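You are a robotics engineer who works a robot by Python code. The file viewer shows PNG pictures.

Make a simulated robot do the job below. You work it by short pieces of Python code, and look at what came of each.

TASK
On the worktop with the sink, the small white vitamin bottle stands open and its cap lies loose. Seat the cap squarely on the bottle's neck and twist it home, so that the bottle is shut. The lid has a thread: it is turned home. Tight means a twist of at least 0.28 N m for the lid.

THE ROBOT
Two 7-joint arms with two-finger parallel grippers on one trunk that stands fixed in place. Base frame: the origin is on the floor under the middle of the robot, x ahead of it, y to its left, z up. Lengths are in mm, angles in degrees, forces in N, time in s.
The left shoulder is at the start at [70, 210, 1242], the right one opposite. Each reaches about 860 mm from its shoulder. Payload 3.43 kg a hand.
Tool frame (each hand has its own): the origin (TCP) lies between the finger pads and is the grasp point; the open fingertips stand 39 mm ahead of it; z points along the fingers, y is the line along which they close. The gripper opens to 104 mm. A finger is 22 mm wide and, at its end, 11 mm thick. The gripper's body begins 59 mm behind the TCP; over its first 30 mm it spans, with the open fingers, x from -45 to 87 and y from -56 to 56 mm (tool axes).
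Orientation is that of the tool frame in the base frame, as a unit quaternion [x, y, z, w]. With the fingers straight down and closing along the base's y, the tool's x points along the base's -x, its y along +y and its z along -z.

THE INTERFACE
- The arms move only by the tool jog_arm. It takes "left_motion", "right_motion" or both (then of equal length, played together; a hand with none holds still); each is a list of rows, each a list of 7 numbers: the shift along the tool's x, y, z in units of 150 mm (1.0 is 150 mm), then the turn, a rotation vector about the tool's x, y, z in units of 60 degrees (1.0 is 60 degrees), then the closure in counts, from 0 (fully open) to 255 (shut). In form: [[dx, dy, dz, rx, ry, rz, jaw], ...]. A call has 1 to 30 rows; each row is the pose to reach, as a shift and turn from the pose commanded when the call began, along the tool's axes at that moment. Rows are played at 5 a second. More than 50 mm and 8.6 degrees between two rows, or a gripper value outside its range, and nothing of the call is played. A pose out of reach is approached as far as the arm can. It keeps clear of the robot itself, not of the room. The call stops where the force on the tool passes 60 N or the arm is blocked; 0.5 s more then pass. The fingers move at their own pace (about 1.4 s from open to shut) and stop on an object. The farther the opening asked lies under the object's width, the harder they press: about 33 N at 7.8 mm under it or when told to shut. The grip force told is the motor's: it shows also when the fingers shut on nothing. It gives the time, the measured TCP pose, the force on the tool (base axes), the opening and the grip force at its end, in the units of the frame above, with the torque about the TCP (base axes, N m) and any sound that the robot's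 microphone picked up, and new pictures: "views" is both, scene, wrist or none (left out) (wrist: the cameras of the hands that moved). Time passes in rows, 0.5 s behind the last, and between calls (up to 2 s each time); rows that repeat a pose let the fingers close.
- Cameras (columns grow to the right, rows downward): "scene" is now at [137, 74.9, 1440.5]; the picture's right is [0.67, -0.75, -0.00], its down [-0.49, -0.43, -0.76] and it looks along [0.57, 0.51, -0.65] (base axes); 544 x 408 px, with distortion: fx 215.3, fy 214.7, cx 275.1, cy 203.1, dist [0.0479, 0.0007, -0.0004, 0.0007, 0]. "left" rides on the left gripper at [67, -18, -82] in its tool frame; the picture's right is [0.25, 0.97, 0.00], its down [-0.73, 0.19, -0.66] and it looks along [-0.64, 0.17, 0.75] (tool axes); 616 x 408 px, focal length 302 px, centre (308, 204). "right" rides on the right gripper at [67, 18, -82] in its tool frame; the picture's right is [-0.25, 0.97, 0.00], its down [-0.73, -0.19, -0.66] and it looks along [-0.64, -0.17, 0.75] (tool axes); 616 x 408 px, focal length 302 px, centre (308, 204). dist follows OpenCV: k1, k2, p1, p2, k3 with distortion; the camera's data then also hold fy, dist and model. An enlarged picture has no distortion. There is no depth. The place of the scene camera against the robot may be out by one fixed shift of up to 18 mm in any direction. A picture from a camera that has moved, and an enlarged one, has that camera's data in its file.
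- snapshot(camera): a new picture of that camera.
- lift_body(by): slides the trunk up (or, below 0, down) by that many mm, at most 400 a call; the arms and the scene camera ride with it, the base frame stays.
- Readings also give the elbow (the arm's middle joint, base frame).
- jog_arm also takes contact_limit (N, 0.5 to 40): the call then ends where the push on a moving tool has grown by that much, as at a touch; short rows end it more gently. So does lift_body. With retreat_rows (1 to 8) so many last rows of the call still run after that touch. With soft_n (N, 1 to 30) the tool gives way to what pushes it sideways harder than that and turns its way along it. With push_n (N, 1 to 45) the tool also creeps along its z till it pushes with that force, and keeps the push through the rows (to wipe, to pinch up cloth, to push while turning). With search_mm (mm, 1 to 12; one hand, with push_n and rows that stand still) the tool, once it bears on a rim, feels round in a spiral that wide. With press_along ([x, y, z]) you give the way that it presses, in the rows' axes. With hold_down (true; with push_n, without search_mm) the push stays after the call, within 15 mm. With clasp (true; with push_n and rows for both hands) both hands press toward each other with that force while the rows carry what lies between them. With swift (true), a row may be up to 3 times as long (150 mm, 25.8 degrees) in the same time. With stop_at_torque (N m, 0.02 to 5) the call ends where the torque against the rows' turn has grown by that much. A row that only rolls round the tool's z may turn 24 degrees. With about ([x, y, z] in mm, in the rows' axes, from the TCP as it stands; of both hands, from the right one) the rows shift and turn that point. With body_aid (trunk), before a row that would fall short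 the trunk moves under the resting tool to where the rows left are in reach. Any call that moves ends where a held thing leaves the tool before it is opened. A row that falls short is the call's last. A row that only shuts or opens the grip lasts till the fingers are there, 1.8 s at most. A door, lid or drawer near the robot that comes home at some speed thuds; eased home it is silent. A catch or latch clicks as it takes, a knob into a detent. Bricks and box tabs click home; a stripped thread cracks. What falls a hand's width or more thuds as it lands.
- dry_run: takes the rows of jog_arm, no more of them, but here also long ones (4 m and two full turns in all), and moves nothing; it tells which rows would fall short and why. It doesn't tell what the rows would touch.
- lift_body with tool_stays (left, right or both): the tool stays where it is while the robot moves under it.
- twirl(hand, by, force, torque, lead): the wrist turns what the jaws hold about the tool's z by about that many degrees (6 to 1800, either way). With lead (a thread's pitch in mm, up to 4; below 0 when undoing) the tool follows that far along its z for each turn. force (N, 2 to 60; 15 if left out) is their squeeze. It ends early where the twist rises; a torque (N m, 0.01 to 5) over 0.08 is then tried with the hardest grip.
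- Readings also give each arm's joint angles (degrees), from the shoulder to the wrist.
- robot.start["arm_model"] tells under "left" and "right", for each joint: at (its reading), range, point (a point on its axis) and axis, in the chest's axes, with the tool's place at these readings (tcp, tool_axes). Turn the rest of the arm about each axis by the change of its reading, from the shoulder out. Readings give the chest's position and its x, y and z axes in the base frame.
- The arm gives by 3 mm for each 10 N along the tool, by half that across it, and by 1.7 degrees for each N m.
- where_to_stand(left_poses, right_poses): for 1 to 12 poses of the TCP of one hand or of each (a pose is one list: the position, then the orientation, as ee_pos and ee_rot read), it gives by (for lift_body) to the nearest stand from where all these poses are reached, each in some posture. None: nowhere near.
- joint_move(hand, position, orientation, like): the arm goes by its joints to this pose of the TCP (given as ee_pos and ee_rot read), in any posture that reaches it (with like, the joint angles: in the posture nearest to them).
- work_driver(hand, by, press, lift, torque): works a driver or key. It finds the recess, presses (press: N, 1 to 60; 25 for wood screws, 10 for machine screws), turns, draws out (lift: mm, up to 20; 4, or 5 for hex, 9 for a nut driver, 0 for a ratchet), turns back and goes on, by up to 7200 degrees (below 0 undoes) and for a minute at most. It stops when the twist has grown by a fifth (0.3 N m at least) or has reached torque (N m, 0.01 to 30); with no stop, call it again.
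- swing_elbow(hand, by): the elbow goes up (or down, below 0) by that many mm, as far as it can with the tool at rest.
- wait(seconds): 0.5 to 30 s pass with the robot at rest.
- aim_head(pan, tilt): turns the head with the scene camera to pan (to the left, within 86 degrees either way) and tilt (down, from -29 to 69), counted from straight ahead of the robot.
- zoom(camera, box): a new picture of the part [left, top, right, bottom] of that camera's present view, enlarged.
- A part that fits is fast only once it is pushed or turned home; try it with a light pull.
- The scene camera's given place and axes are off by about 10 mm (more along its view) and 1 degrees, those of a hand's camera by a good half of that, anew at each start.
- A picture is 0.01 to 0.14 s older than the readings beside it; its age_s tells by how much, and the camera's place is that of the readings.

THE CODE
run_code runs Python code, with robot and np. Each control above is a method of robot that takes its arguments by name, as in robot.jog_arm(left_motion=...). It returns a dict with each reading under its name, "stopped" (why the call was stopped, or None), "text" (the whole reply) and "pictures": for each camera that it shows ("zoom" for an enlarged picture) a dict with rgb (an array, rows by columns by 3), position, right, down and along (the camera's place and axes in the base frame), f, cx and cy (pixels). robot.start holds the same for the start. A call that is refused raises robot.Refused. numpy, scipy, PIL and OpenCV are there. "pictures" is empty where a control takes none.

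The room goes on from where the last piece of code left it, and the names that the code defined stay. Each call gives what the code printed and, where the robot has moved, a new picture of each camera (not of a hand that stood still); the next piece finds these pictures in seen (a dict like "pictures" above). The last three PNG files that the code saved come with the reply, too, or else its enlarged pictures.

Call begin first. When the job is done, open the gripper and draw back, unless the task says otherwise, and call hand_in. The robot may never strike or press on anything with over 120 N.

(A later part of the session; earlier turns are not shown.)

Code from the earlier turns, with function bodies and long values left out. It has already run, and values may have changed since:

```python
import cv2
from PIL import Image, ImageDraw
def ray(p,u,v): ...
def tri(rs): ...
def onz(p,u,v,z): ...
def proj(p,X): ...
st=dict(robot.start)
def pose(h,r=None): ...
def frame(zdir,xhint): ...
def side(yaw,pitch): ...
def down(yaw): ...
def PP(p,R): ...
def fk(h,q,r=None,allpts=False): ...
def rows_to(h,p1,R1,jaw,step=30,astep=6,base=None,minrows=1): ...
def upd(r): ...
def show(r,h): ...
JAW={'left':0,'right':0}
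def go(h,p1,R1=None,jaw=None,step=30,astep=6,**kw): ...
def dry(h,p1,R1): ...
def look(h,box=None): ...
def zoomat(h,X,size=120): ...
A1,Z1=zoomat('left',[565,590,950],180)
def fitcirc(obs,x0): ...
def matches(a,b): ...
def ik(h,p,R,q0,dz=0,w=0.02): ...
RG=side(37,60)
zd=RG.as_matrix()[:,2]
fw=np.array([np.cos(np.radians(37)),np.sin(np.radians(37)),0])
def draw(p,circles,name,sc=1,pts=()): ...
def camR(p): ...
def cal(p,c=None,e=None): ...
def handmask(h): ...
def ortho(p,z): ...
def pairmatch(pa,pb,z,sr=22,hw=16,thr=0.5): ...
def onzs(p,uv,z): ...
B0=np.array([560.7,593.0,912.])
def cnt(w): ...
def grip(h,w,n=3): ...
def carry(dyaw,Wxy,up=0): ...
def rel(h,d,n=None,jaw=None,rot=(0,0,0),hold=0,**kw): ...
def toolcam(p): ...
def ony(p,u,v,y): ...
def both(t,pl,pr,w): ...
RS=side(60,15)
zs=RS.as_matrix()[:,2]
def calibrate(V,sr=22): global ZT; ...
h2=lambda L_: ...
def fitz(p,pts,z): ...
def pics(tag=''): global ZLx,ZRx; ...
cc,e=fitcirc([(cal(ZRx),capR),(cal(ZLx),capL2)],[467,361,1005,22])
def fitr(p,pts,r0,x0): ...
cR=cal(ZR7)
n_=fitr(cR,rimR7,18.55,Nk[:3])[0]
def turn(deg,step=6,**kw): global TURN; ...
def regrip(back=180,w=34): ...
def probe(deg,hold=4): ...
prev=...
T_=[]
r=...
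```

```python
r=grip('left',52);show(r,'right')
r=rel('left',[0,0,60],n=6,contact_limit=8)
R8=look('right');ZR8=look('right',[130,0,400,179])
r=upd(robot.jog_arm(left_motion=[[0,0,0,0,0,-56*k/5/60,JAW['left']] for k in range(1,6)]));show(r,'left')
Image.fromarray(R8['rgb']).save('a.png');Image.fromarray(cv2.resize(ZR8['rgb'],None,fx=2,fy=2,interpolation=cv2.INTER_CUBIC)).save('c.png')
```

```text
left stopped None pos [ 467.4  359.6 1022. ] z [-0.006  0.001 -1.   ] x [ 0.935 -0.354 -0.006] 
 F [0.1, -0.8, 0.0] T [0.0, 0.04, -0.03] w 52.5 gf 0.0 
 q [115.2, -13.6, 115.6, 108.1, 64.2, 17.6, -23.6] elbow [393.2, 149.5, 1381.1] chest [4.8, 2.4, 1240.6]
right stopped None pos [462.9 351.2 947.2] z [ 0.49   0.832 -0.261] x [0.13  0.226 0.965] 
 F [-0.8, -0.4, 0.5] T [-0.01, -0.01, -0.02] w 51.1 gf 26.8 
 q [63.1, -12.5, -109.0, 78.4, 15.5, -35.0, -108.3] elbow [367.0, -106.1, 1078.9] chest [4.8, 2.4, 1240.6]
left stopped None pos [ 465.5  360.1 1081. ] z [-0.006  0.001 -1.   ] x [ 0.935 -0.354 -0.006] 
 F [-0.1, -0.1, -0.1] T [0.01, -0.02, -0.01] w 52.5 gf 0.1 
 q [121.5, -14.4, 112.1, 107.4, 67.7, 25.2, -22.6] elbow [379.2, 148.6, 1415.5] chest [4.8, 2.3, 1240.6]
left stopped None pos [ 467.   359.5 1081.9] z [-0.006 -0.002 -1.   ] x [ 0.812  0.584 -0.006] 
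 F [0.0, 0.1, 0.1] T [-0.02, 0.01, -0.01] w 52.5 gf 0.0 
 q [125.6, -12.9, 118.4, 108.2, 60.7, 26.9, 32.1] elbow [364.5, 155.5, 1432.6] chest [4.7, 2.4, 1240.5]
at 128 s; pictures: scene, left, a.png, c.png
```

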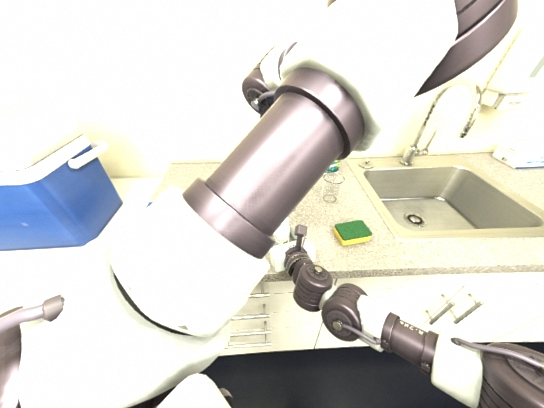

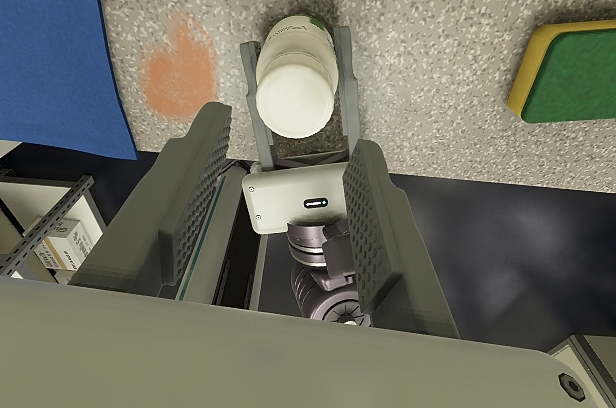

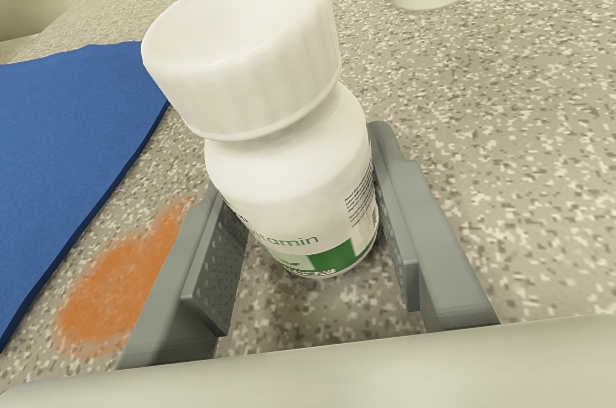

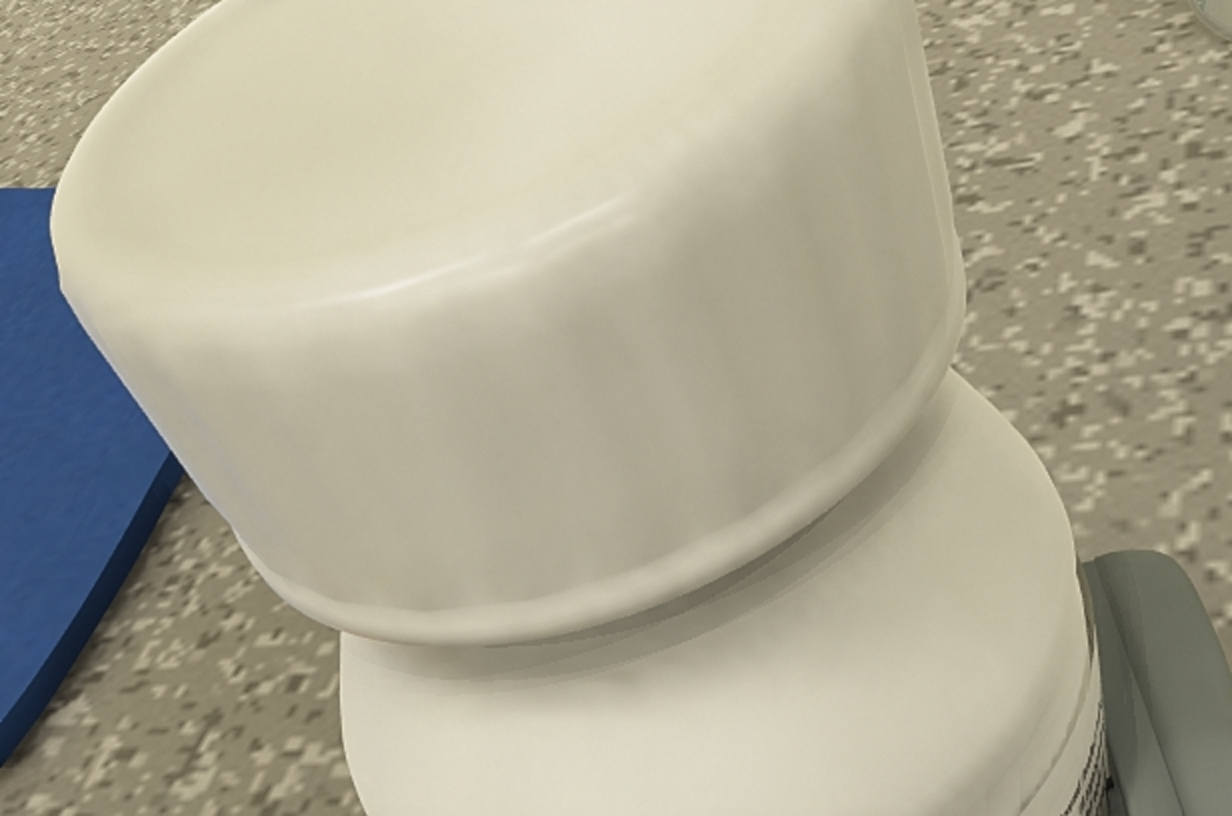

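```python
capR=h2([(270,587),(340,630),(430,646),(560,641),(680,598),(810,523),(910,425),(960,335)])
c_,e=fitr(cR,capR,21.45,cc[:3]);d=c_-n_;print('cap vs neck',d,e)
r=grip('right',60);r=grip('right',104,2)
r=rel('right',-90*zs+[0,0,8],n=8,contact_limit=8)
R9=look('right');ZR9=look('right',[170,0,440,179])
r=go('right',[420,215,1010],RS,step=20)
R10,ZR10=zoomat('right',[467,362,965],200)
r=go('right',[440,110,1090],RS,step=25)
```

```text
cap vs neck [-13.606 -50.587  35.862] 3.907985046680551e-13
right stopped None pos [463.2 351.6 947.1] z [ 0.489  0.833 -0.261] x [0.131 0.225 0.965] 
 F [-0.5, -0.3, 0.4] T [-0.01, 0.01, -0.04] w 59.6 gf 0.0 
 q [63.1, -12.6, -108.9, 78.2, 15.3, -35.0, -108.2] elbow [370.2, -100.3, 1080.3] chest [4.8, 2.4, 1240.5]
right stopped None pos [462.7 351.3 947. ] z [ 0.49   0.832 -0.259] x [0.128 0.225 0.966] 
 F [-0.3, 0.2, 0.2] T [-0.02, -0.02, 0.0] w 103.9 gf 0.0 
 q [63.1, -12.5, -109.0, 78.3, 15.6, -35.0, -108.4] elbow [370.2, -100.3, 1080.3] chest [4.8, 2.4, 1240.5]
right stopped None pos [417.8 276.4 978.7] z [ 0.49   0.832 -0.261] x [0.13  0.226 0.965] 
 F [1.1, -0.1, -0.3] T [0.01, -0.02, -0.05] w 103.9 gf 0.0 
 q [65.7, -1.3, -111.7, 103.1, 23.6, -47.1, -116.2] elbow [385.7, -173.0, 1086.3] chest [4.8, 1.4, 1240.6]
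right stopped None pos [ 420.8  216.  1009. ] z [ 0.486  0.836 -0.255] x [0.124 0.223 0.967] 
 F [-0.1, 0.1, 0.2] T [0.05, -0.03, -0.01] w 103.9 gf 0.2 
 q [70.3, 8.2, -111.5, 115.6, 23.6, -48.7, -116.5] elbow [402.0, -234.4, 1110.9] chest [5.4, 0.3, 1241.7]
right stopped None pos [ 441.9  108.9 1090.2] z [ 0.484  0.836 -0.26 ] x [0.136 0.221 0.966] 
 F [0.1, -0.6, 0.0] T [-0.01, -0.05, -0.01] w 103.9 gf 0.0 
 q [86.1, 26.9, -109.4, 132.0, 9.2, -45.5, -98.5] elbow [398.3, -344.3, 1208.5] chest [5.0, 0.5, 1241.1]
at 138 s; pictures: scene, right, 237_zoom.png, 240_zoom.png
```

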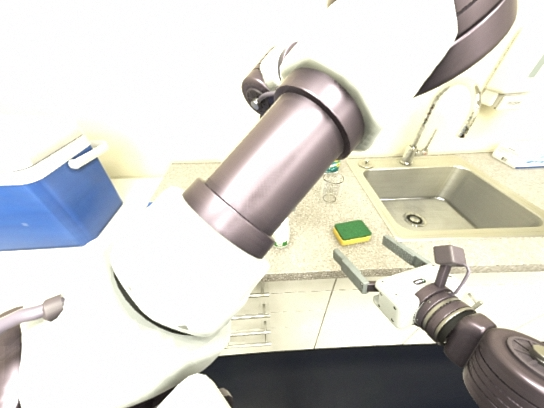

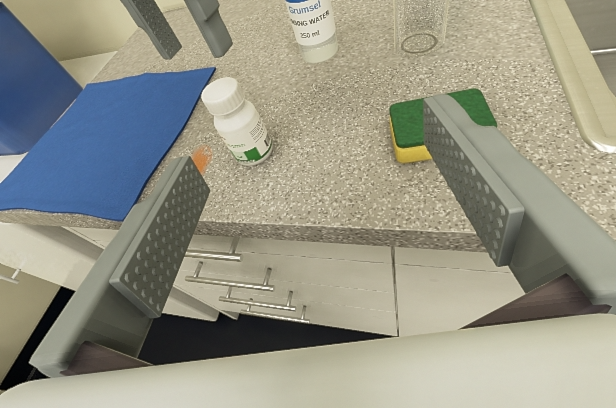

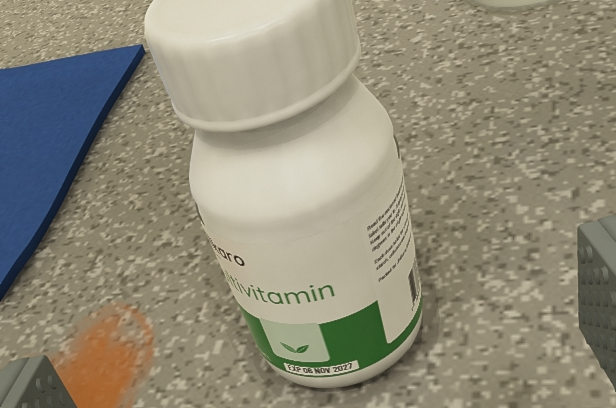

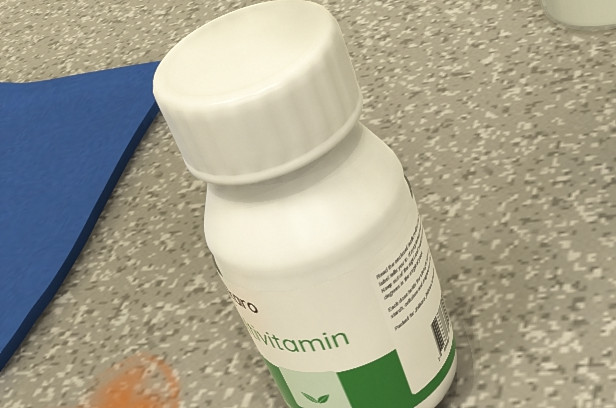

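```python
c_,e=fitr(cR,capR,21.45,[466.7,362.3,991.5]);print('cap vs neck',c_-n_,e)
Wn=np.array([466.8,362.0,910.7])
G2=np.array([Wn[0],Wn[1],969])-8*fw
r=grip('left',104,2)
d=dry('left',G2+[0,0,85],RG)
if 'every row' in d['text']:
    r=go('left',G2+[0,0,85],RG,step=15,astep=5)
    d=dry('left',G2,RG)
    L5=look('left');draw(cal(L5),[([Wn[0],Wn[1],1008],21),([Wn[0],Wn[1],972],25.8)],'a.png',2)
```

```text
cap vs neck [-0.073  0.563 -6.57 ] 0.338672847820888
left stopped None pos [ 467.7  359.8 1081.3] z [-0.009  0.001 -1.   ] x [ 0.814  0.581 -0.006] 
 F [-0.5, 0.9, -0.6] T [-0.02, -0.03, 0.03] w 103.7 gf 0.1 
 q [125.4, -12.7, 118.3, 107.9, 60.8, 27.1, 32.0] elbow [366.1, 156.1, 1435.4] chest [5.0, 0.6, 1241.1]
every row is in reach
left stopped None pos [ 459.2  358.6 1053.9] z [ 0.404  0.303 -0.863] x [0.692 0.516 0.505] 
 F [-0.1, -0.5, 0.1] T [-0.01, -0.01, -0.01] w 103.7 gf 0.2 
 q [132.6, -17.8, 137.3, 133.9, 29.5, -17.2, 24.0] elbow [337.9, 119.6, 1460.1] chest [4.8, 0.3, 1241.6]
every row is in reach
at 142 s; pictures: scene, left, a.png
```

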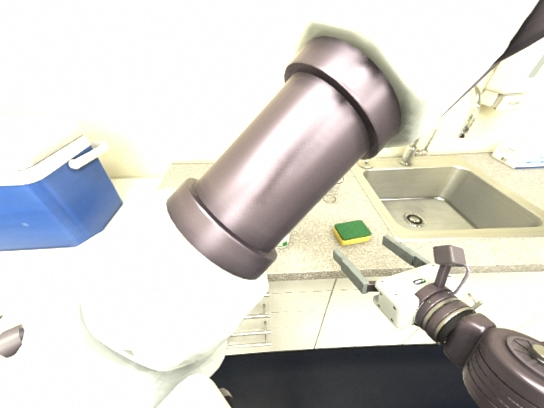

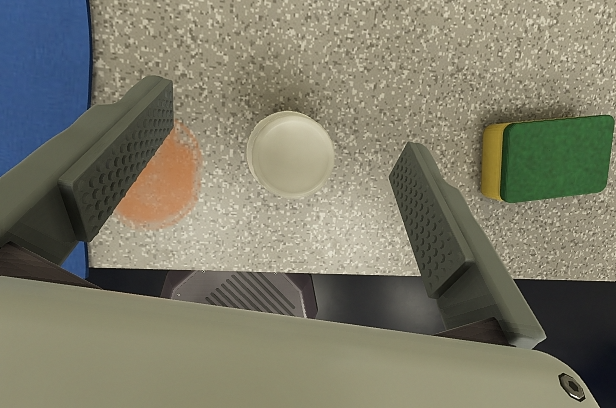

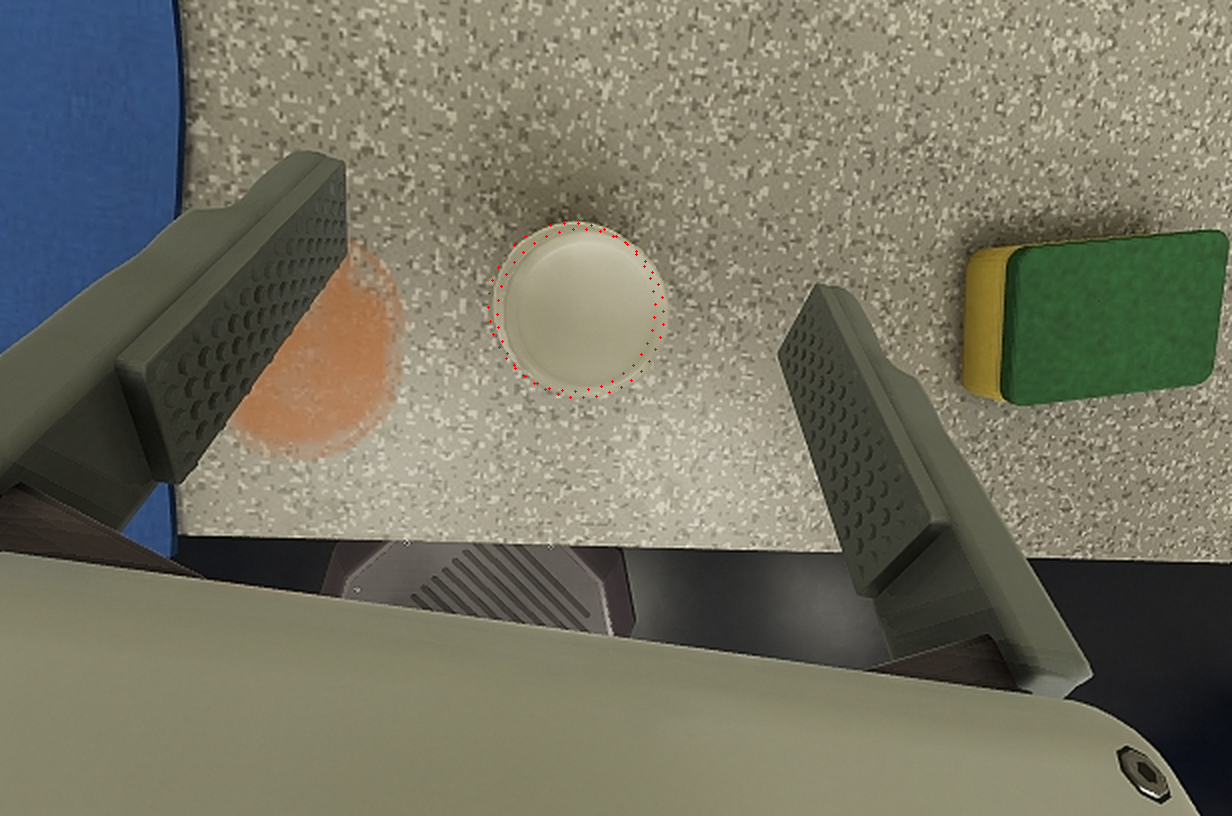

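```python
Wn=np.array([467.3,361.4,910.7])
G2=np.array([Wn[0],Wn[1],966])-6*fw
r=go('left',G2,RG,step=10,contact_limit=6)
if not r['stopped']:
    r=grip('left',60);r=grip('left',44,4)
    G2p,G2R=pose('left');L6=look('left')
    r=rel('left',[0,0,40],n=5)
    L7=look('left');Image.fromarray(L6['rgb']).save('a.png')
```

```text
left stopped None pos [463.1 355.7 967.3] z [ 0.406  0.3   -0.863] x [0.685 0.525 0.505] 
 F [0.3, -0.2, 0.5] T [0.02, 0.01, 0.02] w 103.7 gf 0.2 
 q [118.0, -16.3, 140.7, 129.9, 26.6, -29.2, 31.5] elbow [386.7, 125.8, 1381.3] chest [5.7, -0.0, 1239.2]
left stopped None pos [462.7 355.9 967.7] z [ 0.403  0.301 -0.864] x [0.686 0.525 0.504] 
 F [0.8, 0.5, 0.0] T [-0.03, -0.01, 0.0] w 59.7 gf 0.1 
 q [118.1, -16.3, 140.7, 129.9, 26.6, -29.1, 31.4] elbow [390.0, 128.8, 1383.2] chest [5.7, -0.0, 1239.2]
left stopped None pos [462.6 355.5 967. ] z [ 0.4    0.301 -0.866] x [0.687 0.527 0.5  ] 
 F [0.1, 1.0, -0.3] T [0.0, -0.02, 0.0] w 50.4 gf 20.0 
 q [118.0, -16.4, 140.7, 129.8, 26.6, -28.9, 31.5] elbow [384.5, 127.3, 1381.2] chest [5.7, 0.1, 1239.2]
left stopped None pos [ 461.7  355.3 1006.2] z [ 0.4    0.301 -0.866] x [0.687 0.527 0.5  ] 
 F [-0.4, 0.1, -0.2] T [-0.03, -0.01, 0.01] w 50.4 gf 19.9 
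 q [124.5, -17.4, 138.6, 132.1, 28.9, -23.7, 28.2] elbow [368.6, 119.4, 1415.5] chest [5.5, -0.0, 1239.2]
at 150 s; pictures: scene, left, a.png
```

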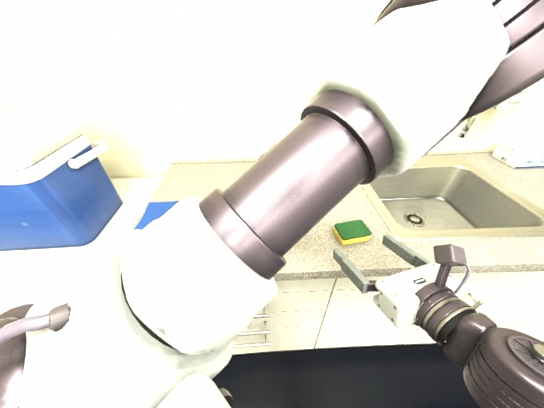

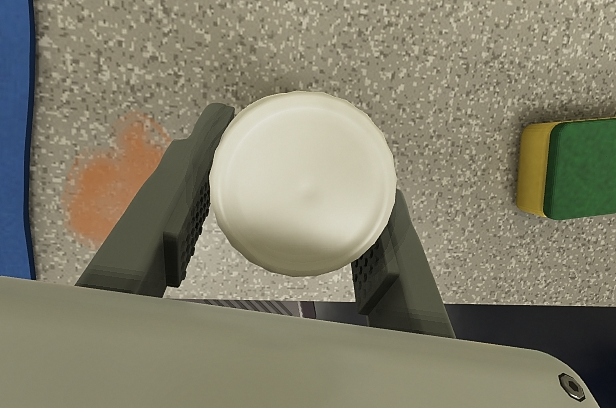

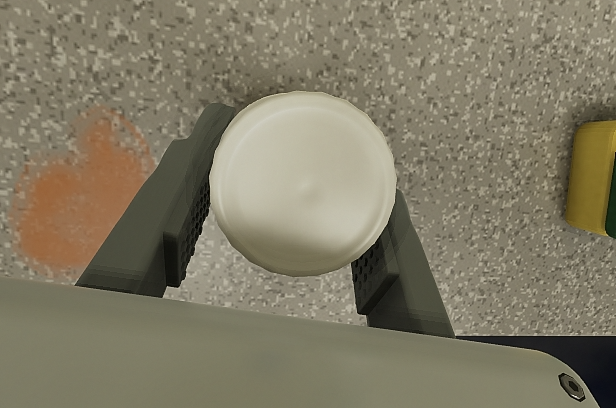

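```python
tgt=np.r_[B0[:2]+(G2p-Wn)[:2],G2p[2]]
d=dry('left',tgt+[0,0,38],G2R)
if 'every row' in d['text']:
    r=go('left',tgt+[0,0,38],G2R,step=16)
    r=go('left',tgt+[0,0,10],G2R,step=6,contact_limit=5)
    r=rel('left',[0,0,-16],n=16,contact_limit=4)
    r=upd(robot.wait(seconds=0.5));show(r,'left')
```

```text
every row is in reach
left stopped None pos [ 560.1  589.3 1004.1] z [ 0.402  0.297 -0.866] x [0.688 0.527 0.499] 
 F [-0.2, -0.6, -1.5] T [0.01, 0.0, 0.01] w 50.4 gf 19.3 
 q [112.3, 13.4, 123.8, 84.0, 39.5, -2.0, 25.3] elbow [390.4, 314.6, 1358.3] chest [5.9, 0.8, 1242.5]
left stopped None pos [554.8 587.1 979. ] z [ 0.402  0.297 -0.866] x [0.688 0.527 0.499] 
 F [-0.2, -0.5, -0.3] T [-0.01, -0.01, 0.02] w 50.4 gf 19.2 
 q [109.6, 13.5, 125.0, 84.8, 38.8, -5.2, 25.3] elbow [397.0, 316.5, 1339.3] chest [6.0, 1.1, 1242.5]
left stopped stopped in row 16 (left hand): the force on the tool changed by as much as was asked; the commanded pose now lies on the row's line, as far along as the tool got pos [555.4 584.5 966.1] z [ 0.403  0.299 -0.865] x [0.687 0.526 0.501] 
 F [-0.1, 0.9, 2.1] T [0.05, 0.01, -0.02] w 50.4 gf 19.1 
 q [107.9, 13.7, 125.7, 84.1, 38.1, -6.3, 26.0] elbow [400.3, 312.1, 1334.0] chest [5.7, 0.9, 1242.4]
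left stopped None pos [555.3 584.4 966.1] z [ 0.403  0.299 -0.865] x [0.687 0.526 0.501] 
 F [-0.1, 0.1, 1.5] T [0.07, -0.01, 0.02] w 50.4 gf 20.0 
 q [107.9, 13.7, 125.7, 84.1, 38.1, -6.3, 26.0] elbow [400.3, 312.1, 1334.0] chest [5.7, 0.9, 1242.5]
at 160 s; pictures: scene, left
```

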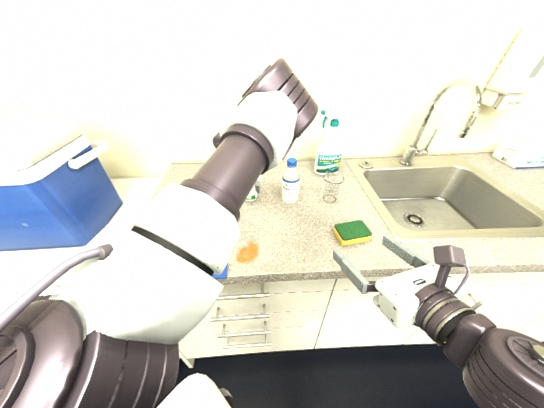

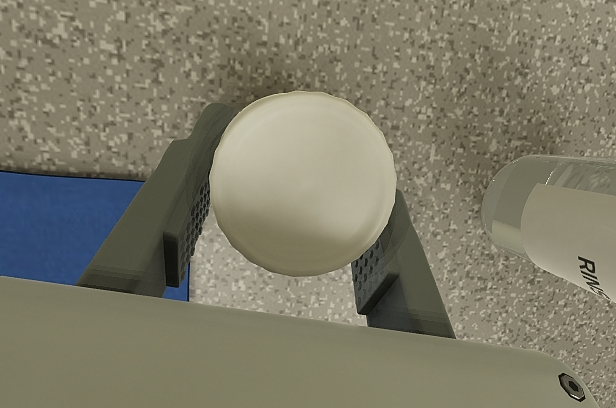

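```python
r=grip('left',57);r=grip('left',104,2)
r=rel('left',-110*zd+[0,0,15],n=9,contact_limit=8)
L8=look('left')
d=dry('left',[440,520,1120],down(217))
r=go('left',[440,520,1120],down(217),step=20,astep=5)
rows=[[0,0,0,0,0,-k*130/8/60,0] for k in range(1,9)]
print(robot.dry_run(left_motion=rows)['text'])
r=upd(robot.jog_arm(left_motion=rows));show(r,'left')
L9,Z9=zoomat('left',[561,593,960],160)
draw(cal(Z9),[([B0[0],B0[1],1008],21),([B0[0],B0[1],914],25.8)],'a.png',1)
Image.fromarray(Z1['rgb']).save('b.png')
Zs4=look('scene',[220,130,400,265]);Image.fromarray(Zs4['rgb']).save('c.png')
```

```text
left stopped None pos [555.  584.1 965.6] z [ 0.398  0.3   -0.867] x [0.688 0.528 0.499] 
 F [-0.2, 0.2, -0.5] T [0.0, 0.03, 0.02] w 56.9 gf 0.0 
 q [107.9, 13.7, 125.8, 84.2, 38.2, -6.3, 26.0] elbow [400.3, 312.1, 1334.0] chest [5.8, 1.0, 1242.5]
left stopped None pos [555.3 584.3 965.9] z [ 0.399  0.298 -0.867] x [0.689 0.527 0.498] 
 F [0.4, -0.3, 0.5] T [0.03, 0.01, 0.01] w 103.7 gf 0.0 
 q [107.9, 13.7, 125.7, 84.0, 38.3, -6.0, 26.0] elbow [398.4, 315.9, 1326.5] chest [5.8, 1.0, 1242.5]
left stopped None pos [ 509.7  552.9 1076.1] z [ 0.399  0.298 -0.867] x [0.689 0.527 0.498] 
 F [0.4, 0.1, 0.2] T [0.0, -0.02, 0.0] w 103.7 gf 0.1 
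 q [123.0, 5.7, 116.8, 101.7, 44.7, -2.3, 17.4] elbow [374.2, 272.6, 1423.1] chest [5.5, 0.7, 1242.6]
every row is in reach
left stopped None pos [ 440.3  517.7 1119.2] z [ 0.002  0.007 -1.   ] x [0.795 0.607 0.006] 
 F [-0.8, -0.1, 0.0] T [0.0, 0.04, 0.0] w 103.7 gf 0.1 
 q [130.1, 9.6, 113.0, 92.5, 57.0, 37.7, 21.9] elbow [339.5, 298.1, 1456.6] chest [4.6, 0.8, 1242.5]
every row is in reach
left stopped None pos [ 440.8  518.1 1120.2] z [ 0.001  0.006 -1.   ] x [-0.976  0.219  0.001] 
 F [-0.2, -0.5, 0.3] T [-0.03, 0.0, -0.01] w 103.7 gf 0.2 
 q [142.5, 15.7, 132.5, 95.4, 25.1, 44.8, 138.7] elbow [290.4, 326.2, 1495.0] chest [4.7, 1.1, 1242.6]
at 172 s; pictures: scene, left, a.png, b.png, c.png
```

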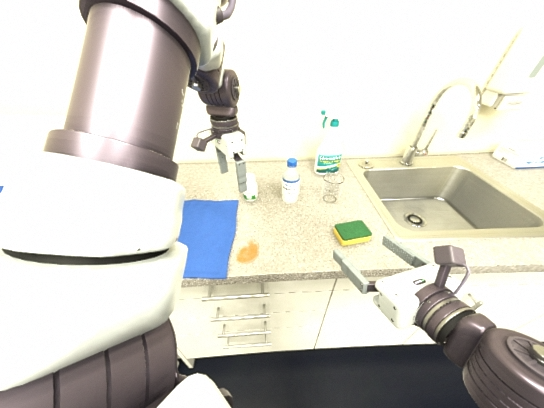

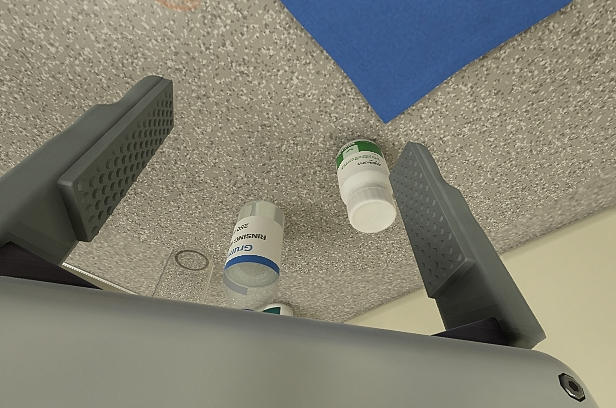

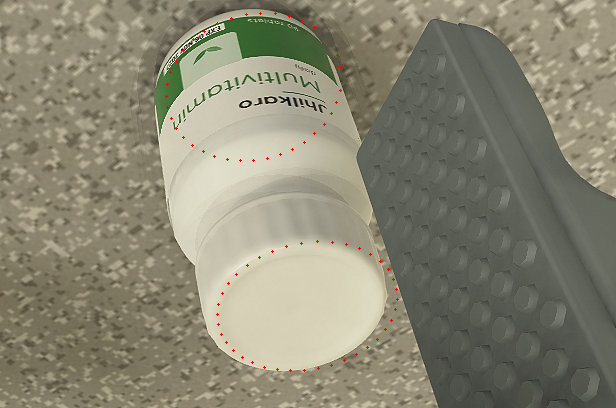

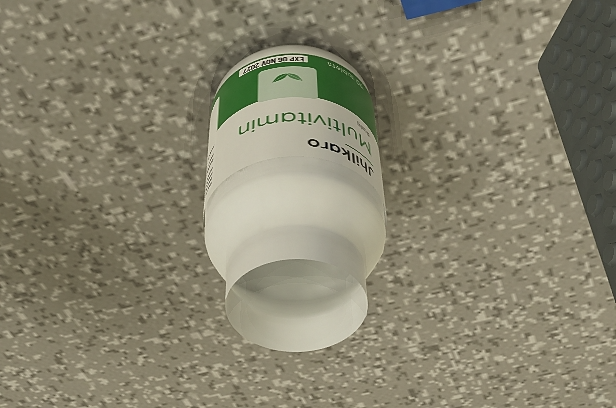

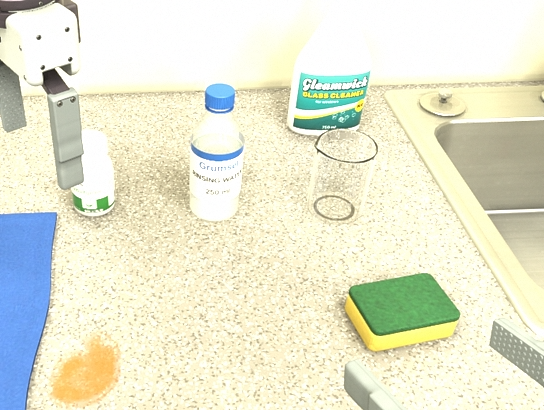

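```python
def azim(p,u,v,c):
    o,d=ray(cal(p),u,v);oo=o[:2]-c;A_=d[:2]@d[:2];B_=2*oo@d[:2];C_=oo@oo-25.7**2
    t=(-B_-np.sqrt(B_*B_-4*A_*C_))/(2*A_);X=o+t*d
    return np.degrees(np.arctan2(X[1]-c[1],X[0]-c[0])),X[2]
cn=onz(cal(Z9),296,308,1008.5);print('cap centre',cn,'shift',np.linalg.norm(cn[:2]-B0[:2]))
print('before',azim(Z1,287,77,B0[:2]),'after',azim(Z9,208,50,cn[:2]))
d=dry('left',[370,470,1150],pose('left')[1])
if 'every row' in d['text']: r=go('left',[370,470,1150],step=20)
Zs5=look('scene',[220,130,400,265])
```

```text
cap centre [ 559.961  590.348 1008.5  ] shift 2.7536306649495823
before (np.float64(-149.1104516972161), np.float64(932.8163284957125)) after (np.float64(-143.7481625711593), np.float64(928.155757477819))
every row is in reach
left stopped None pos [ 369.7  470.7 1148.4] z [-0.002  0.004 -1.   ] x [-0.975  0.221  0.002] 
 F [0.1, 0.3, -0.2] T [-0.01, 0.0, -0.02] w 103.7 gf 0.1 
 q [150.4, 5.9, 124.6, 114.1, 27.6, 40.0, 133.0] elbow [261.9, 272.7, 1538.1] chest [4.2, 0.6, 1243.0]
at 174 s; pictures: scene, left, 276_zoom.png
```

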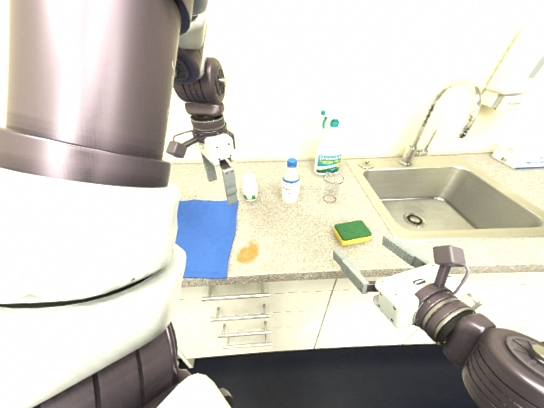

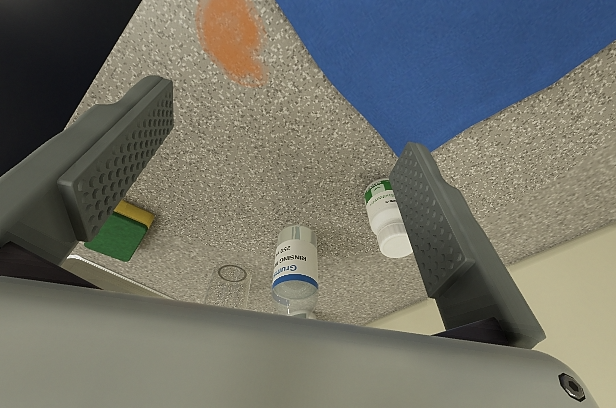

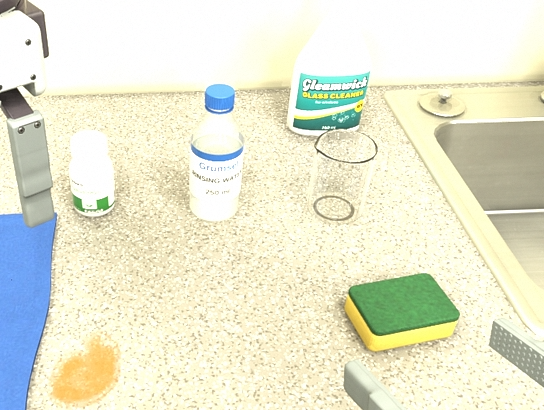

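Request:
hand_in()

```text
Handed in.
```

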